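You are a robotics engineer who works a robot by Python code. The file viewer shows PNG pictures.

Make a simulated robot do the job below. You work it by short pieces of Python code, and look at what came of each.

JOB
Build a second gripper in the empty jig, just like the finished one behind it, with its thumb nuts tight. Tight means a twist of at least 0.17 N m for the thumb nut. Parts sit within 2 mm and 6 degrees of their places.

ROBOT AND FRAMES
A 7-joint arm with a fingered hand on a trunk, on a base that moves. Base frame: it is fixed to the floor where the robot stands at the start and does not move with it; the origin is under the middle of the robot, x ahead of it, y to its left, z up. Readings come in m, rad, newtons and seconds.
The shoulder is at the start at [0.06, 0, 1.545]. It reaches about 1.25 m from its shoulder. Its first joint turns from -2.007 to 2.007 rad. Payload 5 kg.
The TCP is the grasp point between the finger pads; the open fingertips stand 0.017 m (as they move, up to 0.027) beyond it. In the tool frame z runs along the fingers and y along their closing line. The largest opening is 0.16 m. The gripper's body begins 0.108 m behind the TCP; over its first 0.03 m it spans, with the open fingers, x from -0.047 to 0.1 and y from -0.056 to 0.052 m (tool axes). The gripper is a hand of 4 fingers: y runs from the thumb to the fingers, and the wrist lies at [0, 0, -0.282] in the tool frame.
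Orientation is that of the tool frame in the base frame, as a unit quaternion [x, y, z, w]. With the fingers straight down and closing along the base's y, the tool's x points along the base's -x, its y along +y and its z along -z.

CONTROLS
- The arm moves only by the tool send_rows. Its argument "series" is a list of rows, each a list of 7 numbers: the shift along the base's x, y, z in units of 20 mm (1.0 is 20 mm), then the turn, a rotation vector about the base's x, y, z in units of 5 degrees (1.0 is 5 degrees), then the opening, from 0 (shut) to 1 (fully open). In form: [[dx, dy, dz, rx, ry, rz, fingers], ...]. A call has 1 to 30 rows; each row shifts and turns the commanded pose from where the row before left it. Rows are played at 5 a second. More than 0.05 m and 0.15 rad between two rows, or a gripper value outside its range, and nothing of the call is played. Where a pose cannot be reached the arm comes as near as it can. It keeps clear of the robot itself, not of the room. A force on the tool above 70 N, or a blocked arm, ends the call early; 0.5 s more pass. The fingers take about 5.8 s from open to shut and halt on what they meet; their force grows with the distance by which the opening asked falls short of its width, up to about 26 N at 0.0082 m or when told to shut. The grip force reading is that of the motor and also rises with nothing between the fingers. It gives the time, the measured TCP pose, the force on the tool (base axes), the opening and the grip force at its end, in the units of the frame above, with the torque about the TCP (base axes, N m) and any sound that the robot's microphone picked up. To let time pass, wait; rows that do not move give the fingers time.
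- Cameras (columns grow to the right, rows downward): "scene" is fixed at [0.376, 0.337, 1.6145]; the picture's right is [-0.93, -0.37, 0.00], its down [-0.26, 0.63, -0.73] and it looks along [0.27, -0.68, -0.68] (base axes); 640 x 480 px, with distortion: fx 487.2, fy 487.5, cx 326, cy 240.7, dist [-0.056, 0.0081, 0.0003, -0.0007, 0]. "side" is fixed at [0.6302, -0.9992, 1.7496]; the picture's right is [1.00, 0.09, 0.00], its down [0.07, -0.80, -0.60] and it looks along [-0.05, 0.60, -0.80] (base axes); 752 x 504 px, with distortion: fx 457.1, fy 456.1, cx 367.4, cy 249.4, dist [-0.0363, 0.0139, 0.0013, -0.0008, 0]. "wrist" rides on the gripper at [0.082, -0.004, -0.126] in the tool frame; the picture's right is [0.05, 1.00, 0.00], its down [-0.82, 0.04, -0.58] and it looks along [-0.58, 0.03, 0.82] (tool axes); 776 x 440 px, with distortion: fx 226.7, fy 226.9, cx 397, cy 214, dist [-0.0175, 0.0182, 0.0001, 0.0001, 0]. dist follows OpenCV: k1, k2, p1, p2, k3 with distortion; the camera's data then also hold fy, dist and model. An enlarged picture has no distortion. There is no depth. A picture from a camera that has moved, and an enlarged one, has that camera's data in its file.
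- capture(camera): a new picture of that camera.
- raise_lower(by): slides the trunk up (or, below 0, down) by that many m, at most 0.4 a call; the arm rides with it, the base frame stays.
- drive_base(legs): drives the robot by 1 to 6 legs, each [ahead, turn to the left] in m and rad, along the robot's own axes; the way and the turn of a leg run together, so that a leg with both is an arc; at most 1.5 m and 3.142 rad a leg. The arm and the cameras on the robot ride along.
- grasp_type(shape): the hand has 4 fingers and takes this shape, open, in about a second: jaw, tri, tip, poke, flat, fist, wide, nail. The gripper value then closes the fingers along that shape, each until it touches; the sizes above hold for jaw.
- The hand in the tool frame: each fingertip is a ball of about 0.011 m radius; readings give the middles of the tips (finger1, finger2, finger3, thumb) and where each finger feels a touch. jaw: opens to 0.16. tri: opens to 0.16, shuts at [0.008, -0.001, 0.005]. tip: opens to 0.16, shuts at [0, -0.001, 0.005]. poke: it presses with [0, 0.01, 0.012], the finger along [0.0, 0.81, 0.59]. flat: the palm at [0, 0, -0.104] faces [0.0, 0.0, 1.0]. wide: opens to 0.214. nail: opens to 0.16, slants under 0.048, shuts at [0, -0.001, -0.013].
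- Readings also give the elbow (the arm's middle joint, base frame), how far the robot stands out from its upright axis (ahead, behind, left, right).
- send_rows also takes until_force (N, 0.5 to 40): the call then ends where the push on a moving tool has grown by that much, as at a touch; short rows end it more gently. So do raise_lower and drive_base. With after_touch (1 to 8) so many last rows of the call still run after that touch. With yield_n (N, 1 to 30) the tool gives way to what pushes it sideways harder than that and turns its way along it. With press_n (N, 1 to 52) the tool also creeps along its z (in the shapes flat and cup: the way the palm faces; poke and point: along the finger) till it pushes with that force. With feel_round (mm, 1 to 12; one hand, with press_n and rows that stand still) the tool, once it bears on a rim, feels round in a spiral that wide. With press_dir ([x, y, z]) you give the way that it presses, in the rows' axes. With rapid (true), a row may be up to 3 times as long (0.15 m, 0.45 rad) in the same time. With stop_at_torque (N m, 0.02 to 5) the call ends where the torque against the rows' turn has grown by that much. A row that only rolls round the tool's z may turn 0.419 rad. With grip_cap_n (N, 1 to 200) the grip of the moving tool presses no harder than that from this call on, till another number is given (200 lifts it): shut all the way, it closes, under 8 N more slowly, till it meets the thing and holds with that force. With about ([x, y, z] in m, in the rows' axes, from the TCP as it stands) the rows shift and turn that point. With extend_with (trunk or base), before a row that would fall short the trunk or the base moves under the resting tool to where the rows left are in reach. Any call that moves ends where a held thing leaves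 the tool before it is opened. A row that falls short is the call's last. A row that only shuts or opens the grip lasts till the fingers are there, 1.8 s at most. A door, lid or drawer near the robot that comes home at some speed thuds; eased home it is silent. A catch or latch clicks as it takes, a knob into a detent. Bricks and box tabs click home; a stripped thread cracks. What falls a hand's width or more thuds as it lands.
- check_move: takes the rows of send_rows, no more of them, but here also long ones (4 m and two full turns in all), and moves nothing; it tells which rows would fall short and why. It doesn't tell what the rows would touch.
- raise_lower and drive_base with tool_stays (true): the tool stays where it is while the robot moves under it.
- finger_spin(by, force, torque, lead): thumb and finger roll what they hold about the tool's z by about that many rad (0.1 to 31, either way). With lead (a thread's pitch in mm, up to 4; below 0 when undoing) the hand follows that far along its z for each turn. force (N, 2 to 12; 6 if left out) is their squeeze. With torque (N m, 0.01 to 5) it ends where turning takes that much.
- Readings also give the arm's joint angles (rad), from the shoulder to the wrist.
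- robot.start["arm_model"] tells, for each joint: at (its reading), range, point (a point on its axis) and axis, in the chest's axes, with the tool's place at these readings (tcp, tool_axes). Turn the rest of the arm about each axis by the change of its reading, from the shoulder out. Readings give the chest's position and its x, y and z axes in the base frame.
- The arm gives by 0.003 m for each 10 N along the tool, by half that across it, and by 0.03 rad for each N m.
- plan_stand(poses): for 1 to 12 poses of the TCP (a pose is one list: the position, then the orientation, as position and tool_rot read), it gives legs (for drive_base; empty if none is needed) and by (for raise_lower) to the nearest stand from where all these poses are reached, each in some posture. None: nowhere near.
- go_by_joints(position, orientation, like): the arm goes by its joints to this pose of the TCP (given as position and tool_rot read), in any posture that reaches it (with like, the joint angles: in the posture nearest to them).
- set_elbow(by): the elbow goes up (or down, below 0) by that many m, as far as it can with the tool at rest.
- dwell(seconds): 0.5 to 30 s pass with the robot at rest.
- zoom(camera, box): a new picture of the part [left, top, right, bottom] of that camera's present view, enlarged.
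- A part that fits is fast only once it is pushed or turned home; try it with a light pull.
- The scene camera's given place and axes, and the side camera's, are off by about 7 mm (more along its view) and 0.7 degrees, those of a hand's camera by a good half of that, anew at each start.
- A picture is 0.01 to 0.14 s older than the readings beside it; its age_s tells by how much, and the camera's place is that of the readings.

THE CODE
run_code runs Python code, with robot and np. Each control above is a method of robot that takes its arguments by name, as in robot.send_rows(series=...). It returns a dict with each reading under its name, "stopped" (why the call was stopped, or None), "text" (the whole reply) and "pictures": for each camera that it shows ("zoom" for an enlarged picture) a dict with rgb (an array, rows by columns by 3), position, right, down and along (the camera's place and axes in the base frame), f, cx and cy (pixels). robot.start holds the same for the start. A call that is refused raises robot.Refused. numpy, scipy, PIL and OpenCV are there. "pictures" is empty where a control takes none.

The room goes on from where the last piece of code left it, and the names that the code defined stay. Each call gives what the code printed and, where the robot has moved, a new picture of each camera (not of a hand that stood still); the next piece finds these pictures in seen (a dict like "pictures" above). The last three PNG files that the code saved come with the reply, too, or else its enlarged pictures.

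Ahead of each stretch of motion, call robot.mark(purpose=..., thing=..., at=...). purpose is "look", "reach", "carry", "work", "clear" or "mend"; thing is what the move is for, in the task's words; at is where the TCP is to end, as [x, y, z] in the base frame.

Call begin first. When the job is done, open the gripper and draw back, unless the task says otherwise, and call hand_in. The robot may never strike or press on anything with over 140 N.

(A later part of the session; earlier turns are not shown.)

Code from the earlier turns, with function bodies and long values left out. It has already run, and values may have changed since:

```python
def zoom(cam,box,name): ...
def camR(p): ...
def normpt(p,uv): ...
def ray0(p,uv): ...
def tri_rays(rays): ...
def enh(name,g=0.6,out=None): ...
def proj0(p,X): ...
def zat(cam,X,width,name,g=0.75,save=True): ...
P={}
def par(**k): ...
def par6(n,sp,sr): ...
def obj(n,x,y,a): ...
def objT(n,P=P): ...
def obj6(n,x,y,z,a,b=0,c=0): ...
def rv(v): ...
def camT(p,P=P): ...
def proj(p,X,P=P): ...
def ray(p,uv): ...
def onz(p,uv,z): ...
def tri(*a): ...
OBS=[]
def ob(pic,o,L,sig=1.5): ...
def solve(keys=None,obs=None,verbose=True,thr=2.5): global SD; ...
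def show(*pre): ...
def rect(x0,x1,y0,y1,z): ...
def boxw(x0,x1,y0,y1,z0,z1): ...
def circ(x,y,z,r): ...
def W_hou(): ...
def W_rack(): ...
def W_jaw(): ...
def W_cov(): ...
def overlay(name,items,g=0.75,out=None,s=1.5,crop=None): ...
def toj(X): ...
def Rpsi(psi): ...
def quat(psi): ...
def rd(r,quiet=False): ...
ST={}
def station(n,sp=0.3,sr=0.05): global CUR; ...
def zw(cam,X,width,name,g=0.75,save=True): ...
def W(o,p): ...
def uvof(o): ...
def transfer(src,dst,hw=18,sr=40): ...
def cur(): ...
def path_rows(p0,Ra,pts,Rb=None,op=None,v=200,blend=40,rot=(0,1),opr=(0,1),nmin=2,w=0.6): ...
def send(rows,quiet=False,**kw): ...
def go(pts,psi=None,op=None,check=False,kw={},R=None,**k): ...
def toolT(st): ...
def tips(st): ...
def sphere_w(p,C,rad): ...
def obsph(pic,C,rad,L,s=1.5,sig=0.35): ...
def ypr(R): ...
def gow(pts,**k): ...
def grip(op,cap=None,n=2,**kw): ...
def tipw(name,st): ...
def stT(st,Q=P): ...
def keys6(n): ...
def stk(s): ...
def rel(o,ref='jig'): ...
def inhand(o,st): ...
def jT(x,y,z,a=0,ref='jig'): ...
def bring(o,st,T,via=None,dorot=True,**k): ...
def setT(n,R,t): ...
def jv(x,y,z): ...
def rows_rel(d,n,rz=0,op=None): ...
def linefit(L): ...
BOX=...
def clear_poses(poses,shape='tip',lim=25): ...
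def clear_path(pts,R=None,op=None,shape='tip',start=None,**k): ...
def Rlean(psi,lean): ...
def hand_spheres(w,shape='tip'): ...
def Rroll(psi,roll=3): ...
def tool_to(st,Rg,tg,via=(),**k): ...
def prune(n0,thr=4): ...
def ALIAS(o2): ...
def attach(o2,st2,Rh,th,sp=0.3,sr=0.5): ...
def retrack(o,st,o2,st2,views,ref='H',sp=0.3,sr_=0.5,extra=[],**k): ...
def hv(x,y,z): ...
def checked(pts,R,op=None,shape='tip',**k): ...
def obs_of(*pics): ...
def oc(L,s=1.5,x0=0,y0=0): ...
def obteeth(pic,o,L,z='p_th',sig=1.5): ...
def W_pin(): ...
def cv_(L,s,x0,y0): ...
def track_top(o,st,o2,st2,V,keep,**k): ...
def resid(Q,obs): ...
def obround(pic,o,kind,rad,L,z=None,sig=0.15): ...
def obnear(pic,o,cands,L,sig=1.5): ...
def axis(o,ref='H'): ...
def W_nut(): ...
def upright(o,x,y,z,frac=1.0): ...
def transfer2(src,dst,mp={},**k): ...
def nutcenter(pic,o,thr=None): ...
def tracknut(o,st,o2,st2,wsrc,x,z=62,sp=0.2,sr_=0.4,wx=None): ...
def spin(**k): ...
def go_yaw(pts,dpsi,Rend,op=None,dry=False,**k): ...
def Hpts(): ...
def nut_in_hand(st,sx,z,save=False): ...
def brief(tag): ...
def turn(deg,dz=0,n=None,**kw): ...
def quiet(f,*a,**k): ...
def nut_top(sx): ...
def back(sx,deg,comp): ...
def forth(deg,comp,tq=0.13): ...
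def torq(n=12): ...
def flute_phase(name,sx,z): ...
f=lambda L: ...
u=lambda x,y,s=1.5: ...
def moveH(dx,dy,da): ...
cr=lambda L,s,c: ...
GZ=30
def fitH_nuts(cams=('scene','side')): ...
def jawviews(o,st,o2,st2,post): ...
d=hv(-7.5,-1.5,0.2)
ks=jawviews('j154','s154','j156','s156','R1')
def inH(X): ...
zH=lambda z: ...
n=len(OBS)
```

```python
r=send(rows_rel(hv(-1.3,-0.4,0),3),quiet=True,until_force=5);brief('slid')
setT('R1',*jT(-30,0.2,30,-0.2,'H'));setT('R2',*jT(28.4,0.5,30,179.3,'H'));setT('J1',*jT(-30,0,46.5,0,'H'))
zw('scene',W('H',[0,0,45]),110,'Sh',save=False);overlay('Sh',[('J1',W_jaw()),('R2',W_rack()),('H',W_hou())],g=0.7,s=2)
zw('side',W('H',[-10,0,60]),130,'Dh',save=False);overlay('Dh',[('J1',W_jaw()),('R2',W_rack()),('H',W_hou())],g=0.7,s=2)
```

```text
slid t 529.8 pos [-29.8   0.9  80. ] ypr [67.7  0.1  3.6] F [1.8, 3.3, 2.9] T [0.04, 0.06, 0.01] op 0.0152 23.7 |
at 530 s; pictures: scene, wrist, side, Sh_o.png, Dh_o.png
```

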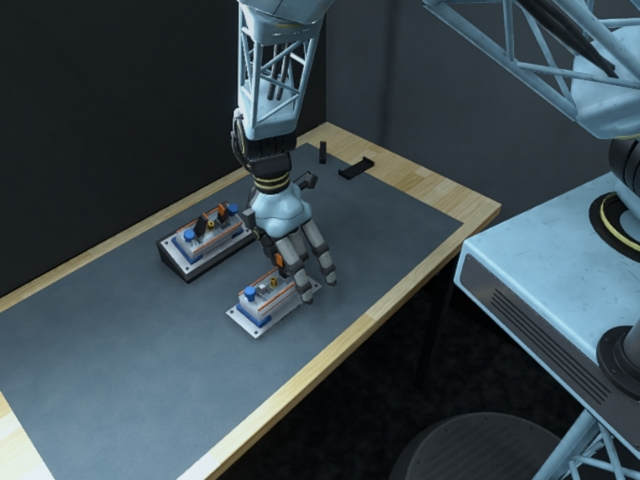

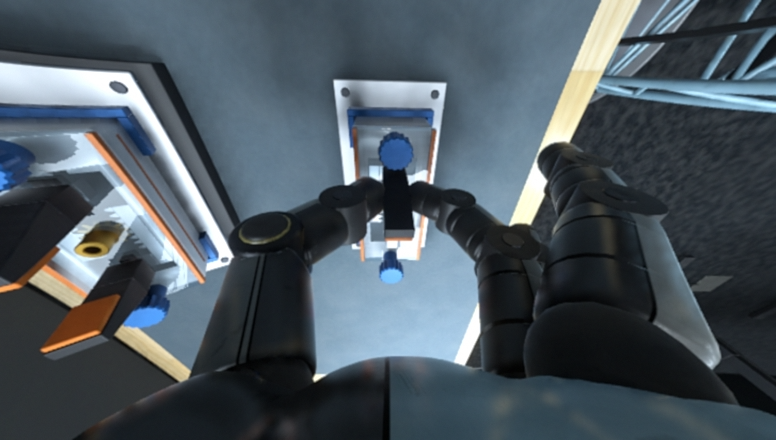

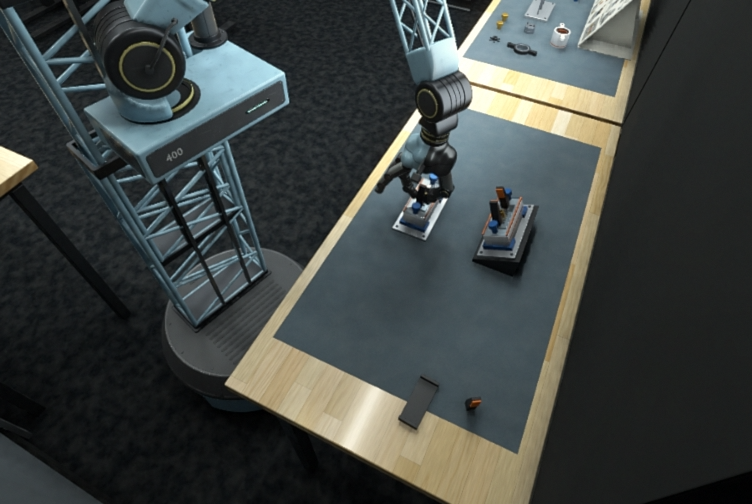

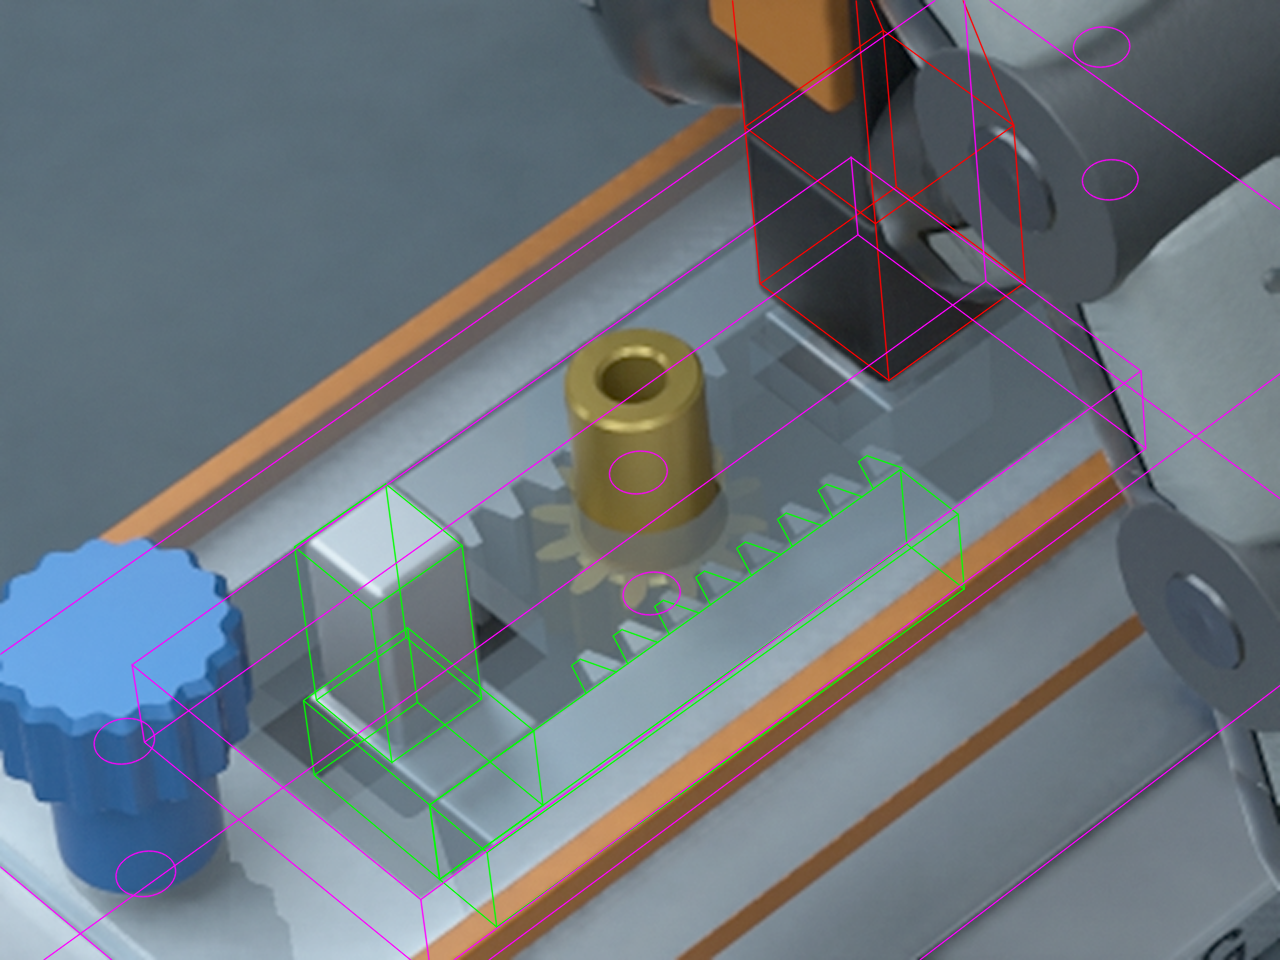

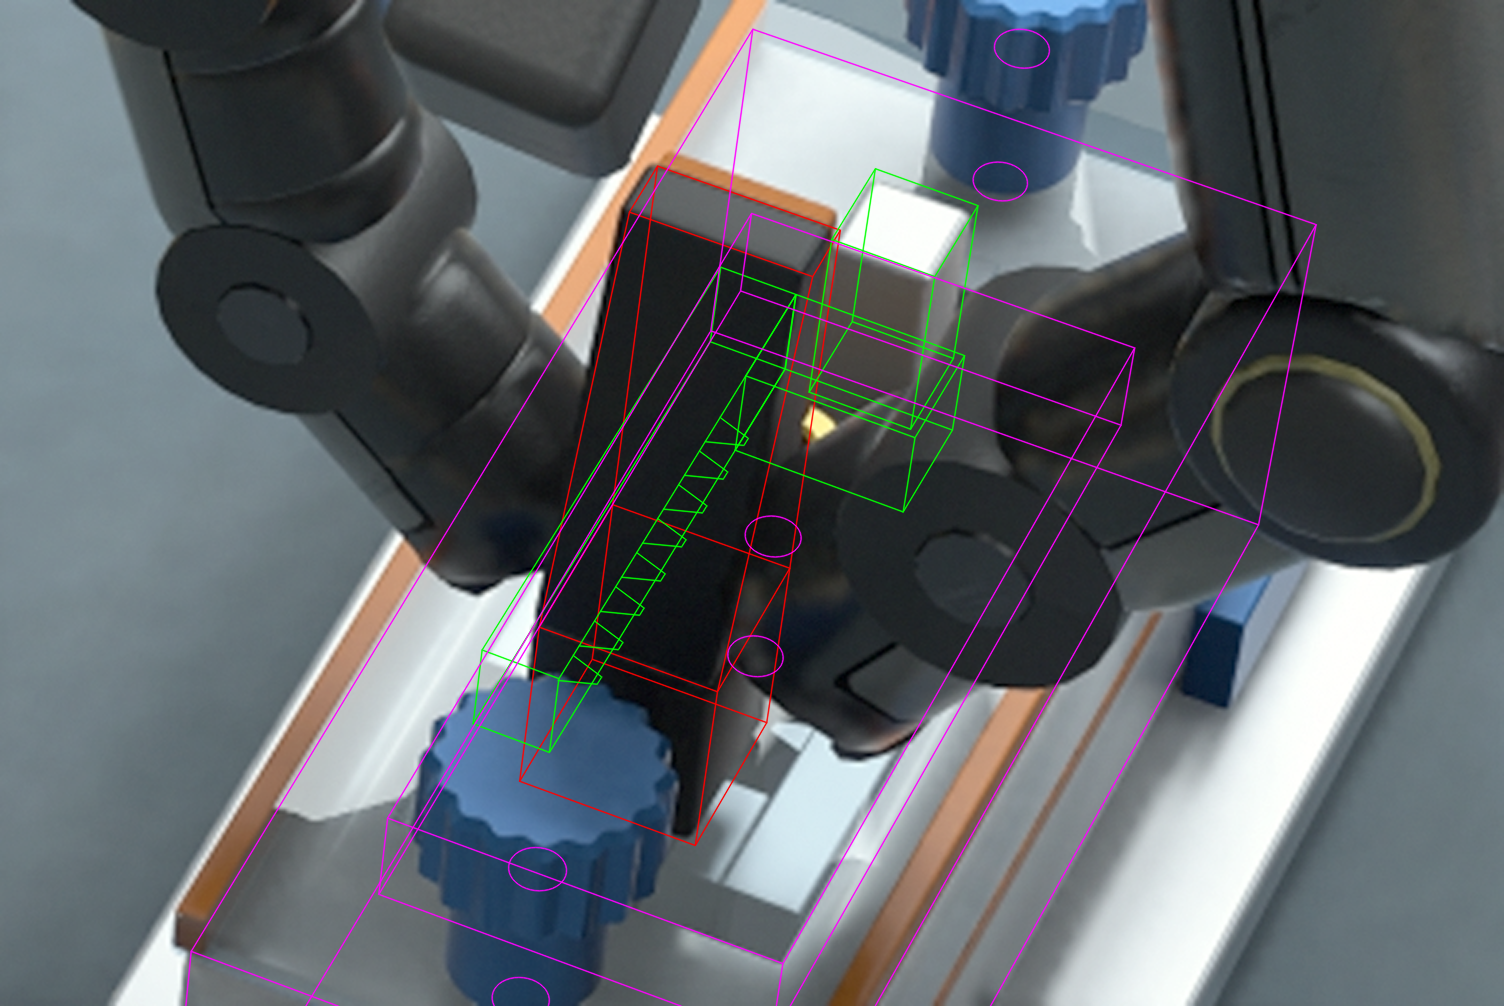

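```python
print(BOX['post1'],BOX['jA'],BOX['cov'])
robot.mark(purpose='clear',thing='jaw',at=list(map(float,W('H',[-30,0,140])/1000)))
grip(0.030,cap=12,n=1,quiet=True);brief('open')
PSI=P['jA_a']+180;Rg=Rroll(PSI,3.4);tg=W('jA',[0.7,0,GZ])-Rg@np.array([0,-0.8,5.2]);hov=tg+[0,0,52]
p=cur()[0];pts=[p+[0,0,78],hov+[0,0,45],hov]
clear_poses([(tg,Rg,14),(tg,Rg,28)],'tip')
robot.mark(purpose='reach',thing='jaw',at=list(map(float,tg/1000)))
checked(pts,Rg,0.036,rot=(0.15,0.85),opr=(0.0,0.3),blend=22,v=190)
station('s160',1.2,0.15)
zw('wrist',W('jA',[0,0,35]),190,'Wa',save=False);zw('side',W('jA',[0,0,45]),130,'Da',save=False);zw('scene',W('jA',[0,0,50]),130,'Sa',save=False)
for n in('Wa','Da','Sa'): overlay(n,[('jA',W_jaw()),tipw(n,'s160')],g=0.55,s=1.5)
```

```text
('R1', (-5, 5, -5, 5, 0, 30)) ('jA', (-9, 11, -9, 9, 0, 62)) ('cov', (-47, 47, -20, 20, 0, 14))
open t 531.9 pos [-29.7   0.7  79.8] ypr [67.6  0.   3.5] F [0.18, 0.35, 0.94] T [0.02, 0.04, 0.01] op 0.0307 0.1 |  
{'table': (16.6, 'thumb'), 'jA': (-2.8, 'thumb'), 'cov': (7.6, 'spare')}
{'housing': (21.2, 'thumb'), 'stud1': (24.1, 'thumb'), 'jA': (15.8, 'thumb'), 'post1': (13.3, 'thumb')}
t 536.2 pos [ 803.2 -704.6  946.6] ypr [100.46  -0.49   3.54] F [0.6, 0.5, 0.1] T [-0.03, -0.02, 0.0] open 0.0348 ff 0.0 stop None
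    fingertips: [[0.0307, 0.1252, -0.0155], [0.0002, 0.0288, 0.0063], [-0.0305, 0.1231, -0.0125], [0.0006, -0.0313, 0.0037]] | joint angles: [-0.45, 1.155, -0.686, 1.325, -2.41, -0.97, -1.208] | joints allow a turn about the tool's z of: [4.363, -1.92]
    err [-0.22 -1.07 -0.5 ]
at 536 s; pictures: scene, wrist, side, Wa_o.png, Da_o.png, Sa_o.png
```

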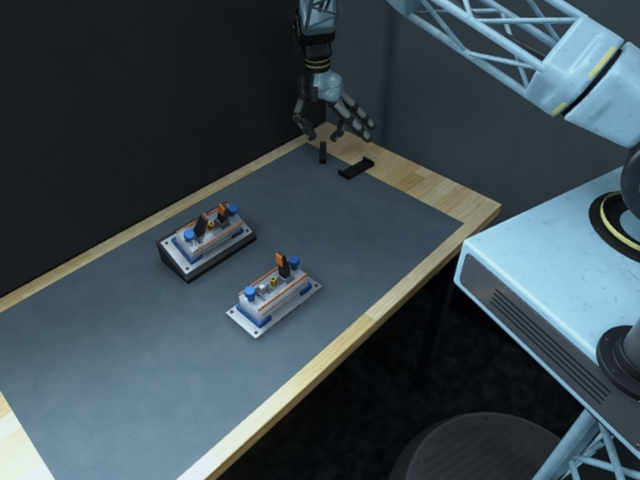

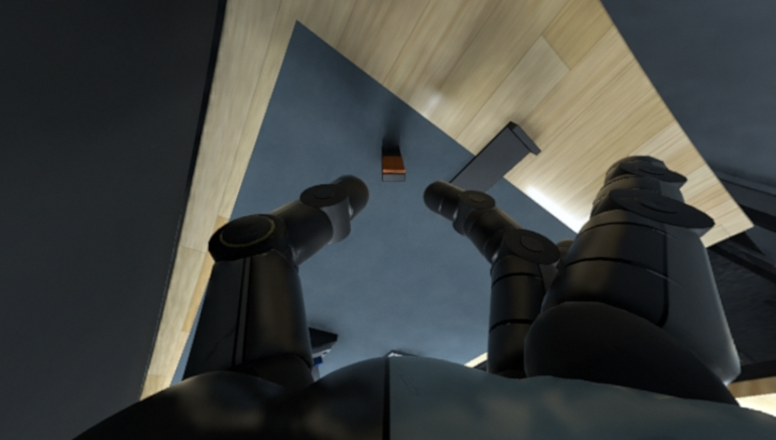

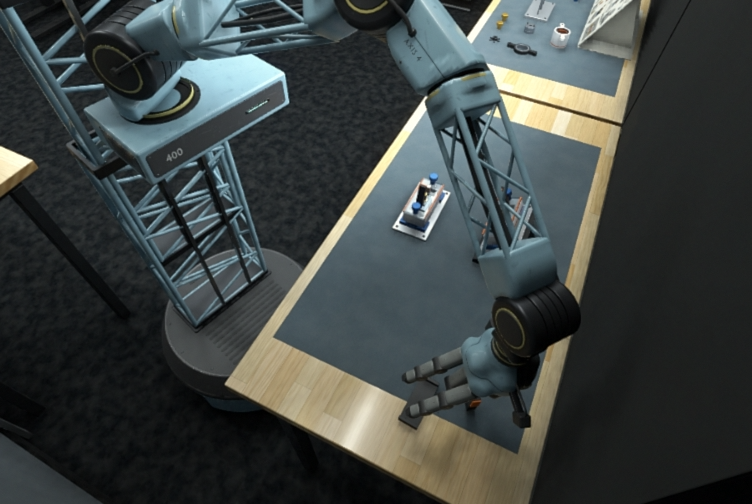

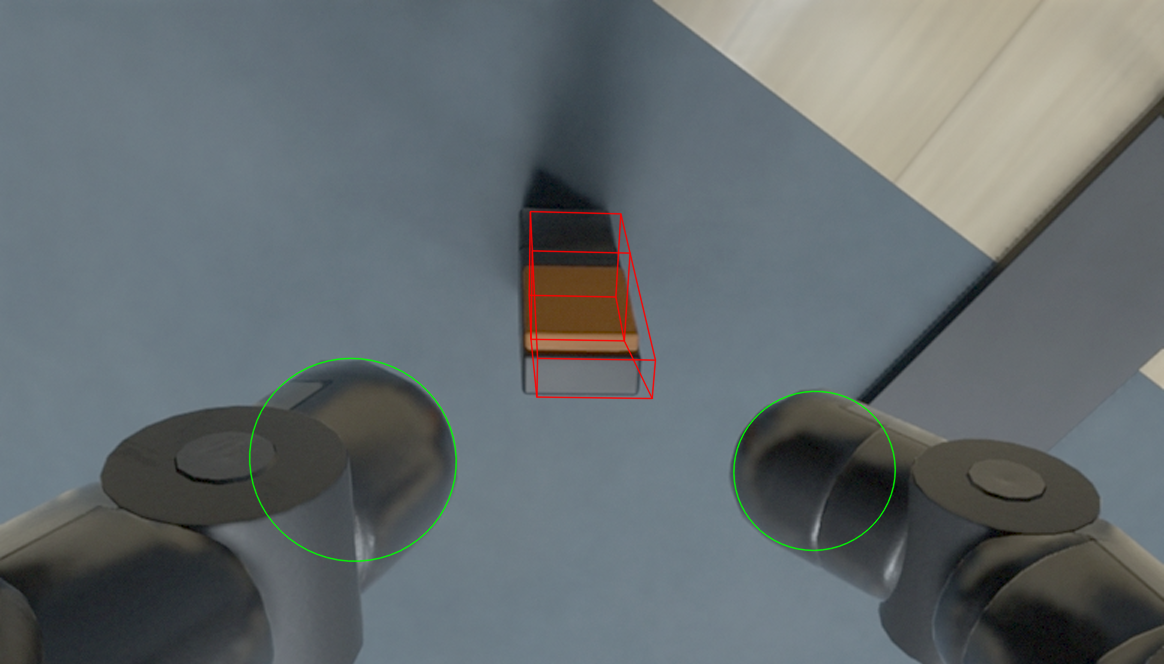

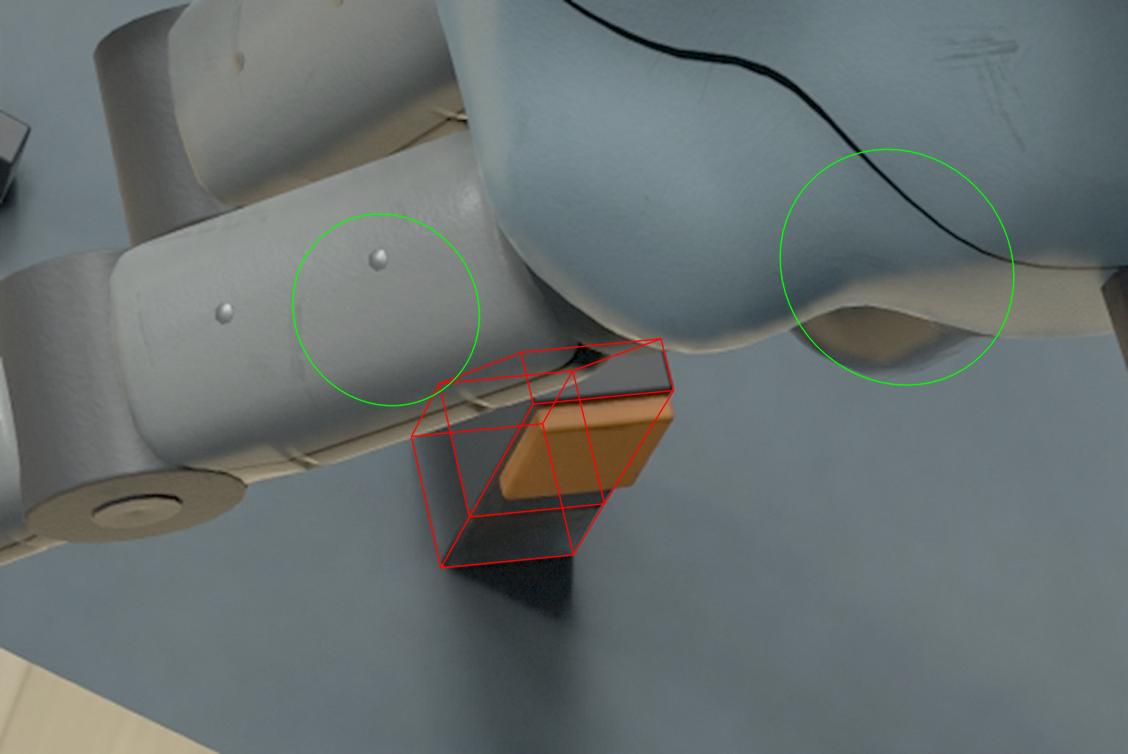

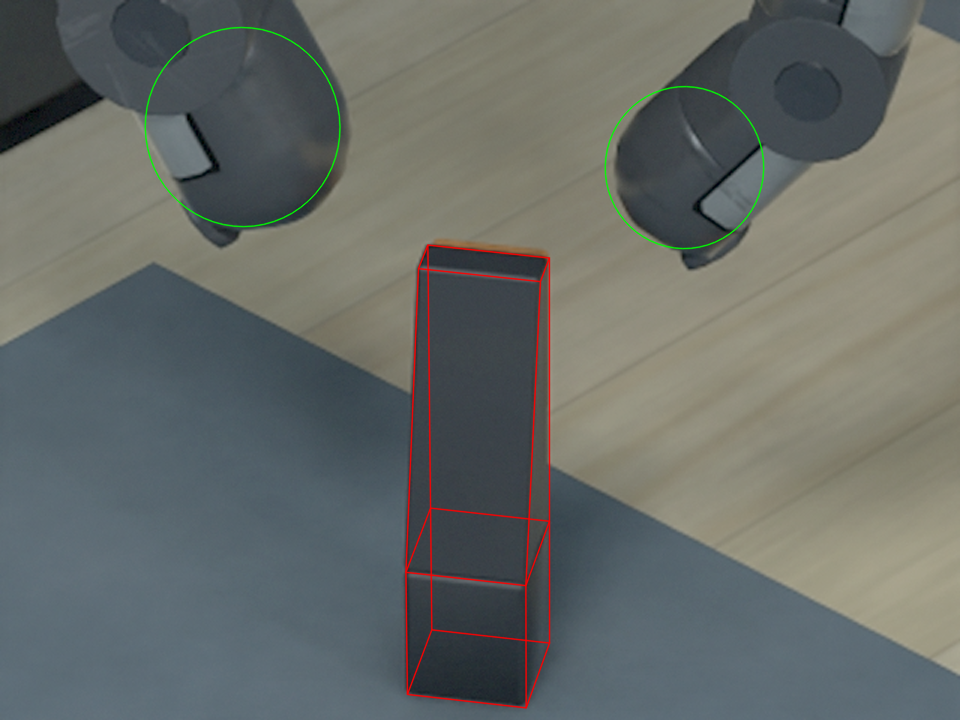

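```python
n=len(OBS);ob('Wa','jA',[('j_a,j_b,0',u(520,208)),('j_a,-j_b,0',u(609,210)),('j_a-j_tt,j_b,j_zt',u(523,395)),('j_a-j_tt,-j_b,j_zt',u(639,396))],1.2)
T=np.array(ST['s160']['fingertips'])*1000
obsph('Sa',T[3],'t_rt',[(350,132),(322,203)]);obsph('Sa',T[1],'t_rf',[(615,168),(635,226)]);obsph('Da',T[3],'t_rt',[(880,372),(820,351)])
solve(stk('s160'),OBS[n:]);print([round(P[k],2) for k in stk('s160')])
tool_to('s160',Rg,tg,via=[(0,0,35)],op=0.028,opr=(0.5,1),v=80,blend=10,kw=dict(quiet=True))
station('s161',1.2,0.15)
for i in range(6): P[f's161_{i}']=P[f's160_{i}']
zw('wrist',W('jA',[0,0,35]),190,'Wb',save=False);zw('scene',W('jA',[0,0,35]),130,'Sb',save=False)
for k in('Wb','Sb'): overlay(k,[('jA',W_jaw()),tipw(k,'s161')],g=0.55,s=1.5)
a,b=fitH_nuts()
zw('scene',W('jA',[0,-70,20]),240,'Sx',0.7)
```

```text
rms 0.9040002319603869
  out Da None sph t_rt [-0.8899  0.    ]
[1.18, 0.55, 0.77, 0.04, 0.16, 0.0]
    err [ 0.93 -0.18  1.19]
56 [[55.75  0.03 70.77]
 [55.96  0.02 70.77]]
-56 [[-55.98   0.3   70.77]
 [-56.21   0.07  70.77]]
at 538 s; pictures: scene, wrist, side, Wb_o.png, Sb_o.png, Sx.png
```

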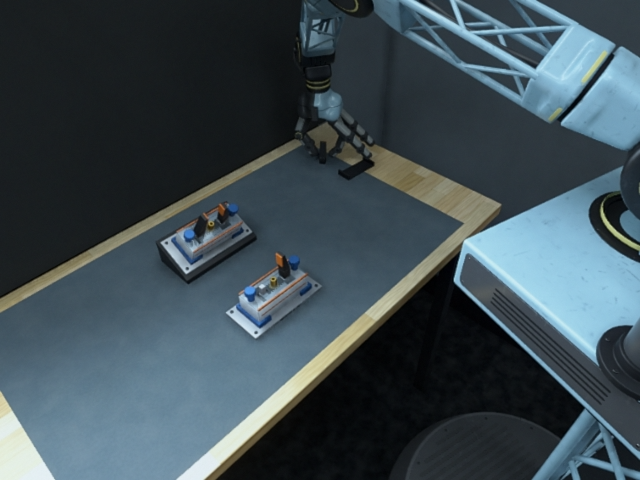

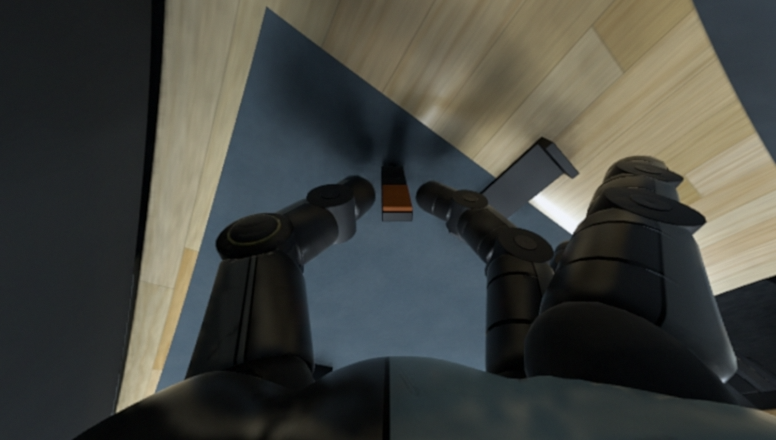

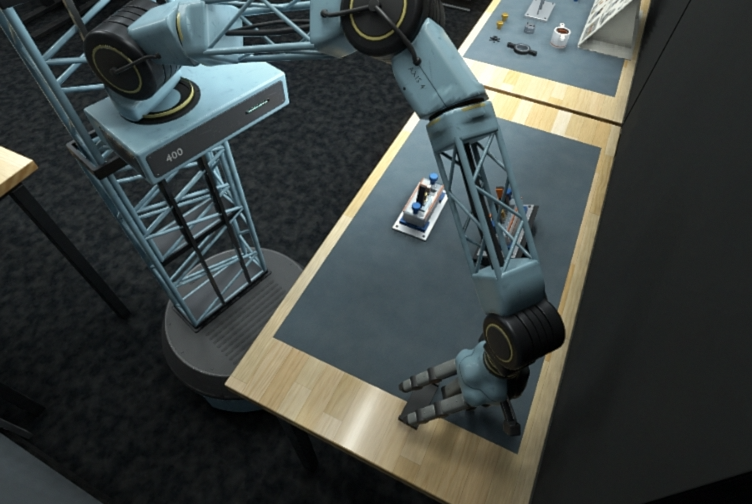

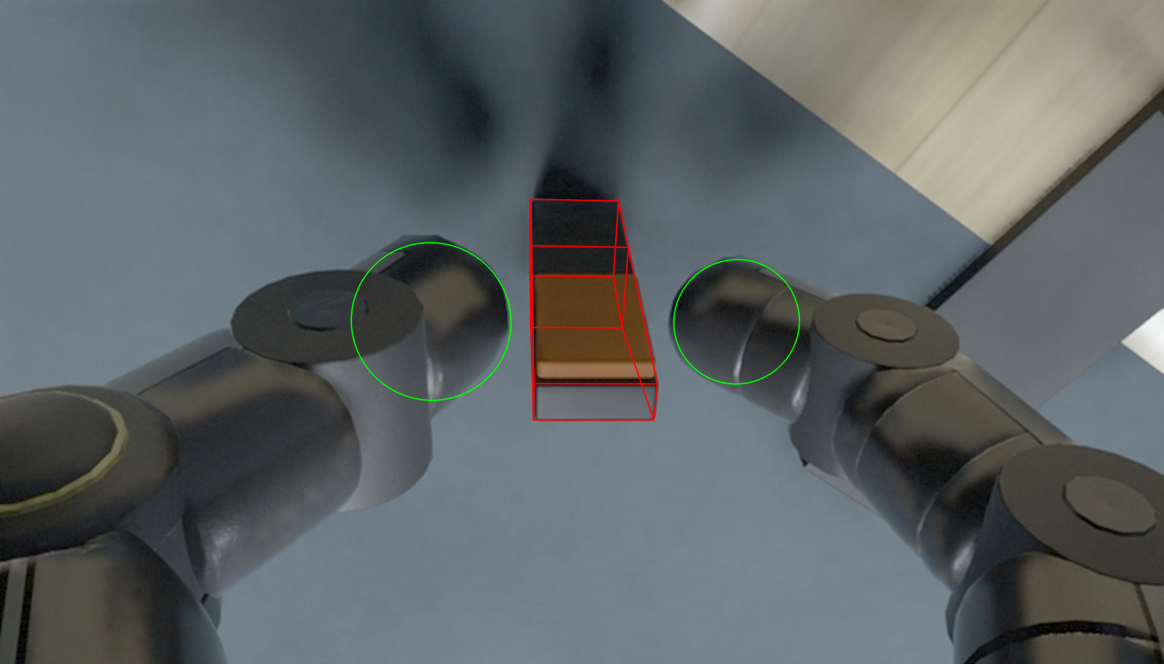

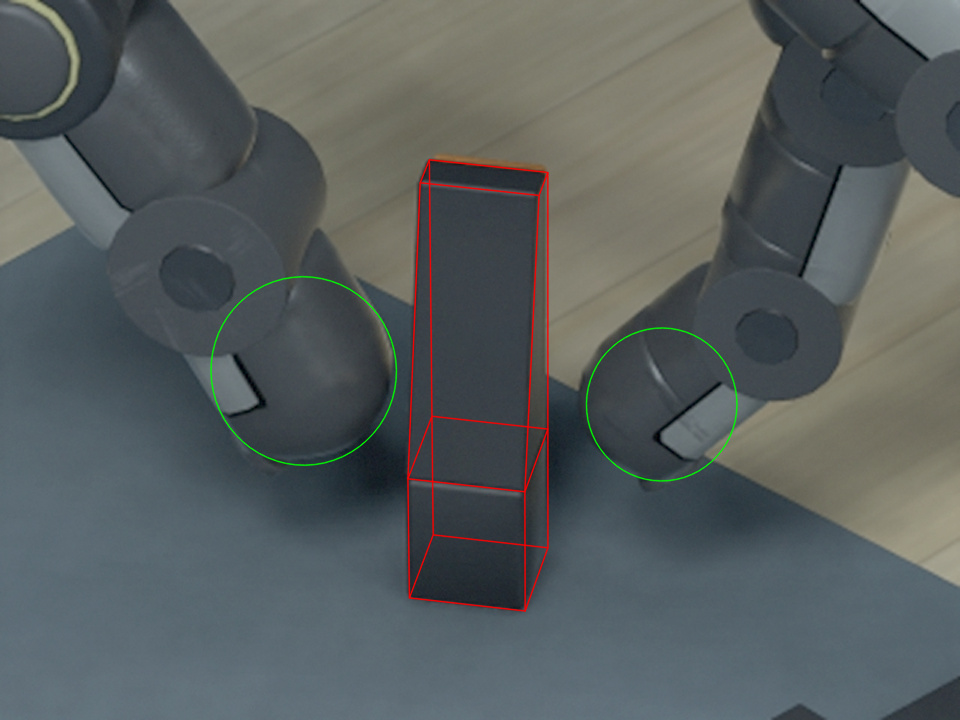

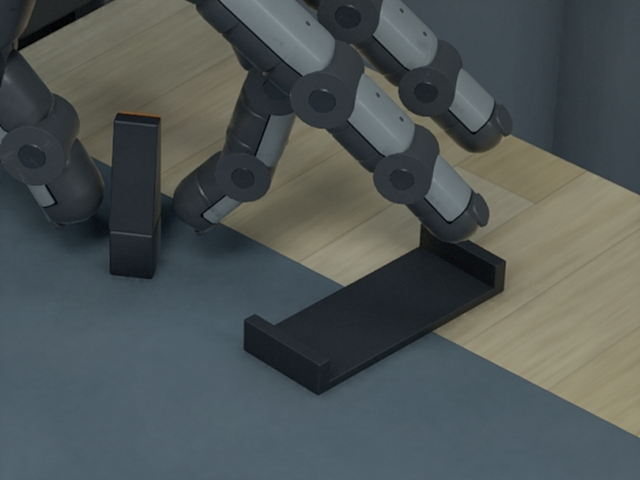

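```python
e=(W('jA',[0.7,0,GZ])-stT('s161')[1])@stT('s161')[0];print(e)
send([[0,0,0,0,0,0,0.004/0.16]]*2,grip_cap_n=16)
station('s162',1.2,0.15)
for i in range(6): P[f's162_{i}']=P[f's161_{i}']
zw('wrist',W('jA',[0,0,35]),190,'Wc',save=False);overlay('Wc',[('jA',W_jaw()),tipw('Wc','s162')],g=0.55,s=1.5)
moveH(*((a+b)/2)[:2],np.degrees(np.arctan2(a[1]-b[1],a[0]-b[0])));print(rel('H','jig'))
setT('R2',*jT(27.9,0.4,30,179.3,'H'));setT('J1',*jT(-29.5,0.3,46.5,0,'H'));setT('R1',*jT(-29.3,0.3,30,0,'H'))
zw('scene',W('H',[8,0,50]),100,'Sh',save=False);overlay('Sh',[('J1',W_jaw()),('R2',W_rack())],g=0.8,s=2)
zw('side',W('H',[0,0,60]),120,'Dh',save=False);overlay('Dh',[('J1',W_jaw()),('R2',W_rack()),('R1',W_rack())],g=0.9,s=2)
```

```text
[ 0.1619 -2.011   6.3747]
t 539.7 pos [ 804.1 -704.5  897.1] ypr [100.48   0.01   3.42] F [-0.2, -0.1, -0.2] T [-0.02, 0.02, -0.01] open 0.0139 ff 15.6 stop None
    mean force: [0.02, 0.11, 0.11] | fingertips: [[0.0296, 0.1065, -0.0013], [0.0002, 0.0166, 0.0053], [-0.0299, 0.1056, -0.0012], [-0.0002, -0.018, 0.0036]] | touch: [-, [0.0002, 0.0093, 0.0053], -, [0.0001, -0.0076, 0.0035]] | joint angles: [-0.44, 1.218, -0.661, 1.311, -2.381, -0.913, -1.216] | joints allow a turn about the tool's z of: [4.363, -1.92]
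(array([-0.15,  0.09,  8.  ]), array([-0.6,  0. ,  0. ]))
at 540 s; pictures: scene, wrist, side, Wc_o.png, Sh_o.png, Dh_o.png
```

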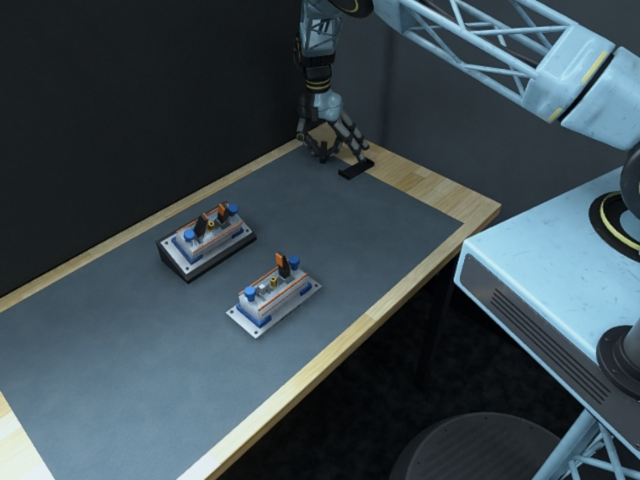

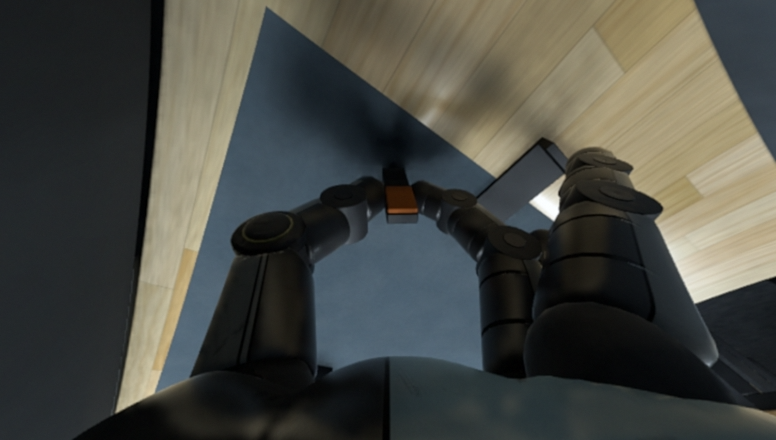

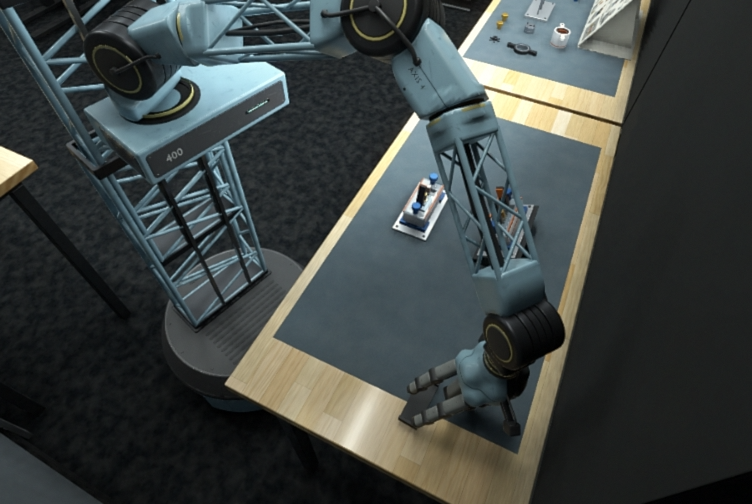

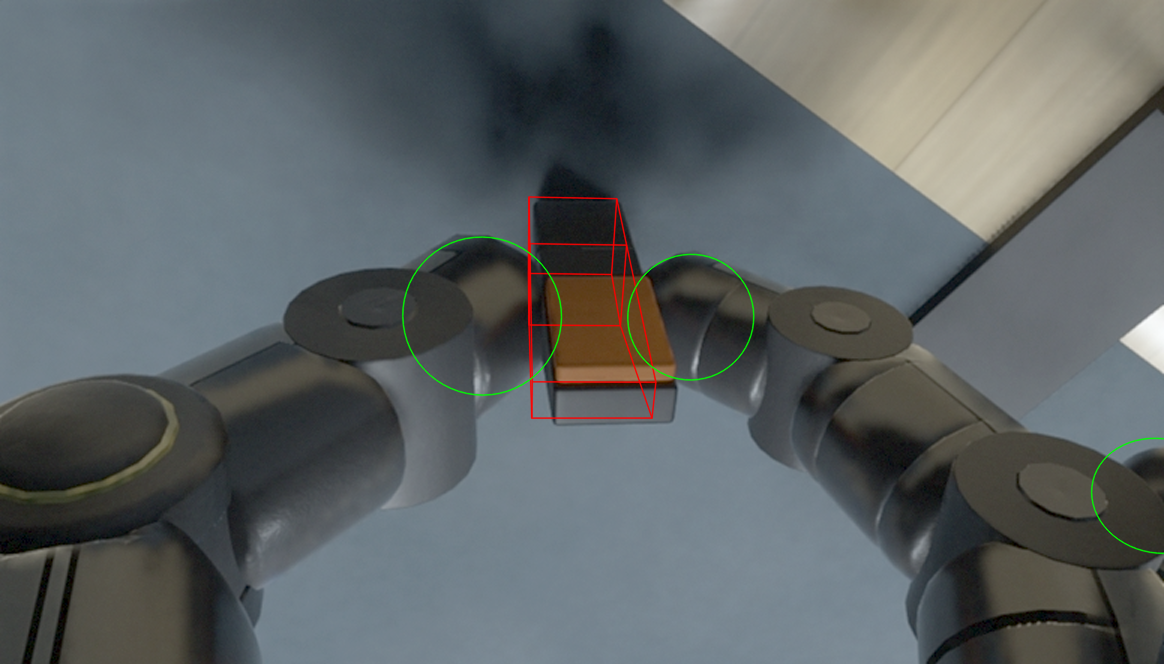

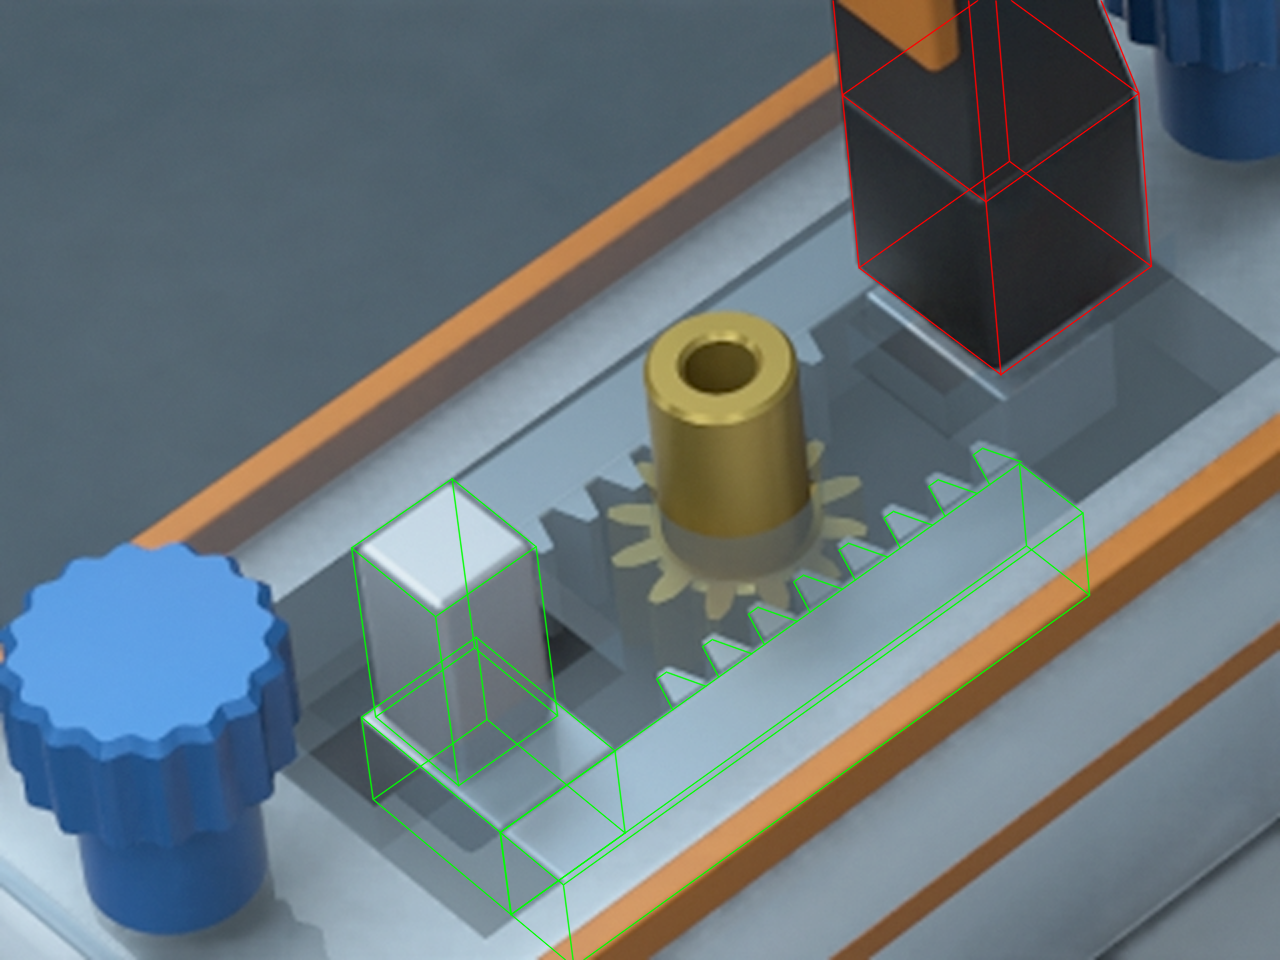

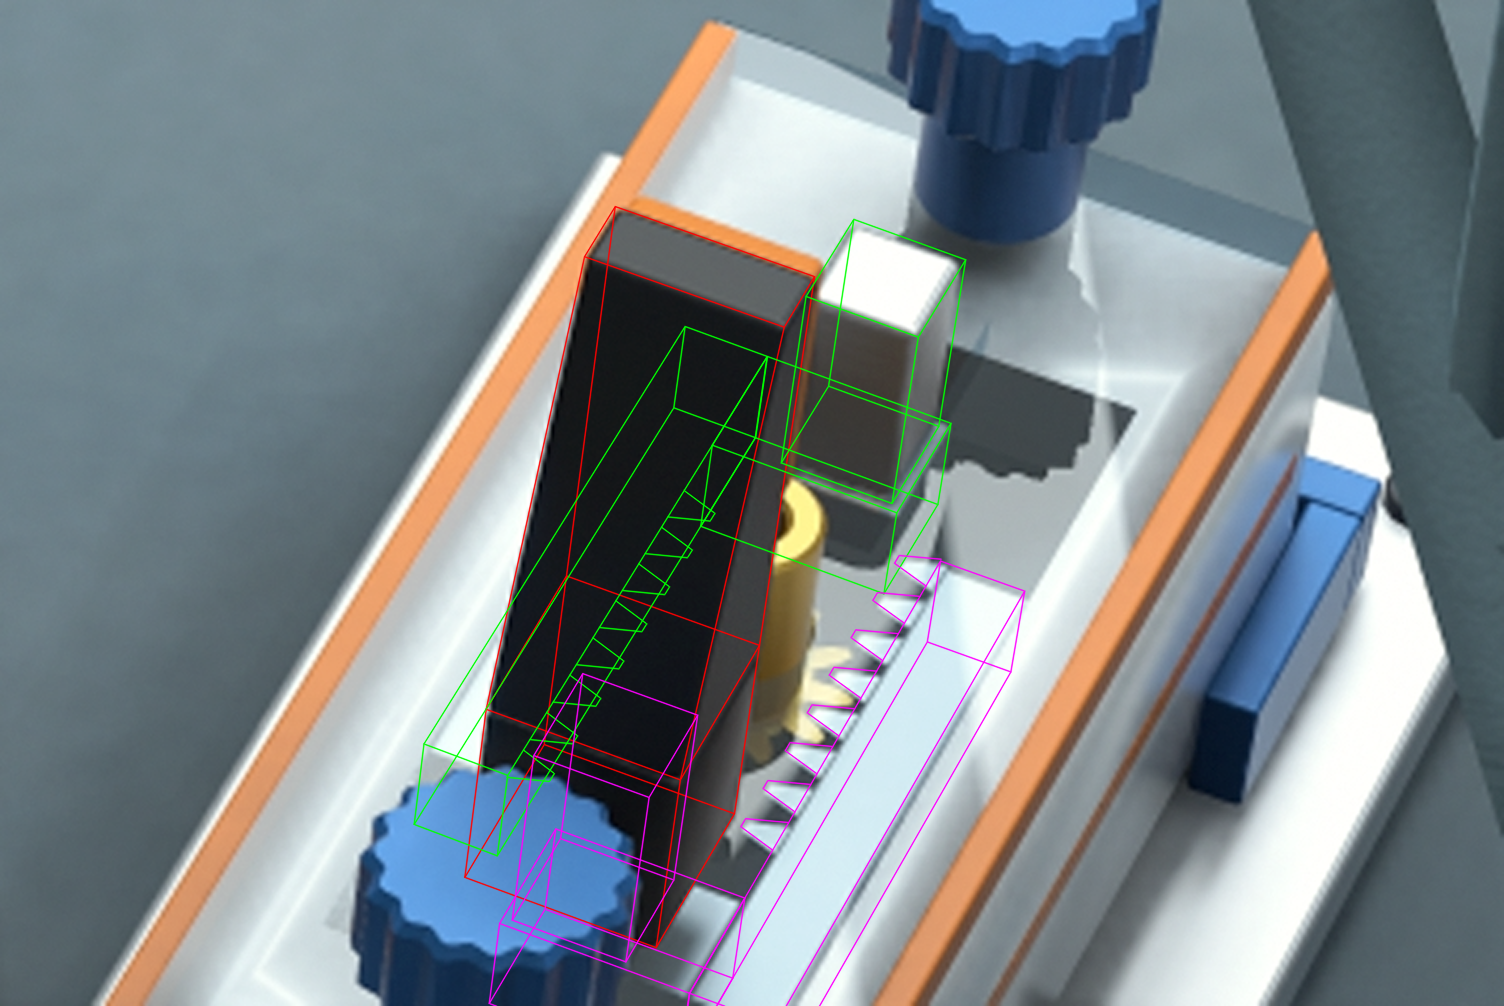

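```python
Rh,th=inhand('jA','s162');ks=attach('j162','s162',Rh,th,1.0,2.0);n=len(OBS)
ob('Wc','j162',[('j_a,j_b,0',u(533,203)),('j_a,-j_b,0',u(622,201.5)),('j_a-j_tt,j_b,j_zt',u(553,425.5)),('j_a-j_tt,-j_b,j_zt',u(674,422)),('j_a,j_b,j_zt',u(552,388.5)),('j_a,-j_b,j_zt',u(677,385.5))],1.2);solve(ks,OBS[n:]);Rh,th=inhand('j162','s162');print(th,Rh)
del BOX['jA'];BOX['J1']=('J1',(-9,11,-9,9,0,62))
Rj=objT('R2')[0];Rg=Rj@Rh.T;tg=W('R2',[0,0,36])-Rg@th;print(ypr(Rg))
robot.mark(purpose='carry',thing='jaw',at=list(map(float,(tg-[0,0,19.5])/1000)))
p=cur()[0];pts=[p+[0,0,135],tg+[0,0,72],tg]
rows=path_rows(*cur(),pts,Rg,None,rot=(0.1,0.8),blend=35,v=180);X=p+np.cumsum(np.array(rows)[:,:3],0)*20
print([tuple(inH(x+Rg@th).round(0)) for x in X[-10:]])
```

```text
rms 0.32978644122177214
[-1.0972 -2.7224 34.7673] [[ 0.9999 -0.0132  0.0064]
 [-0.0137 -0.9956  0.0928]
 [ 0.0051 -0.0929 -0.9957]]
[66.575   0.3651  5.3264]
[(np.float64(-136.0), np.float64(-101.0), np.float64(135.0)), (np.float64(-107.0), np.float64(-83.0), np.float64(135.0)), (np.float64(-78.0), np.float64(-65.0), np.float64(136.0)), (np.float64(-48.0), np.float64(-46.0), np.float64(137.0)), (np.float64(-19.0), np.float64(-28.0), np.float64(137.0)), (np.float64(10.0), np.float64(-10.0), np.float64(136.0)), (np.float64(27.0), np.float64(0.0), np.float64(110.0)), (np.float64(28.0), np.float64(0.0), np.float64(86.0)), (np.float64(28.0), np.float64(0.0), np.float64(71.0)), (np.float64(28.0), np.float64(0.0), np.float64(66.0))]
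at 540 s; pictures: none, as the robot has not moved
```

```python
checked(pts,Rg,rot=(0.1,0.8),blend=35,v=180)
station('s163',1.2,0.15)
ks=attach('j163','s163',Rh,th,0.5,1.5)+stk('s163');n=len(OBS)
zw('wrist',W('R2',[0,0,50]),190,'W163',save=False);zw('side',W('R2',[0,0,60]),110,'D163',save=False);zw('scene',W('R2',[0,0,58]),100,'S163',save=False)
overlay('W163',[('j163',W_jaw()),('R2',W_rack())],g=0.55,s=2.5,crop=(250,0,520,440));overlay('D163',[('j163',W_jaw()),('R2',W_rack())],g=0.55,s=2.2,crop=(220,0,560,504));overlay('S163',[('j163',W_jaw()),('R2',W_rack())],g=0.55,s=2.2,crop=(170,0,480,480))
```

```text
{'table': (19.3, 'thumb'), 'cov': (9.7, 'spare'), 'post2': (23.9, 'thumb')}
t 545.2 pos [ 715.3 -182.3  969.6] ypr [66.67  0.51  5.27] F [0.5, 0.0, 0.0] T [-0.01, 0.0, -0.02] open 0.0138 ff 16.2 stop None
    fingertips: [[0.03, 0.1017, 0.0016], [0.0002, 0.0166, 0.0053], [-0.0301, 0.0939, 0.0041], [-0.0002, -0.018, 0.0036]] | touch: [-, [0.0, 0.0091, 0.005], -, [0.0002, -0.0077, 0.0045]] | joint angles: [-1.363, 0.902, -0.766, 1.99, -2.176, -0.78, -0.274] | joints allow a turn about the tool's z of: [3.491, -3.142]
    err [0.15 0.36 0.86]
at 545 s; pictures: scene, wrist, side, W163_o.png, D163_o.png, S163_o.png
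```

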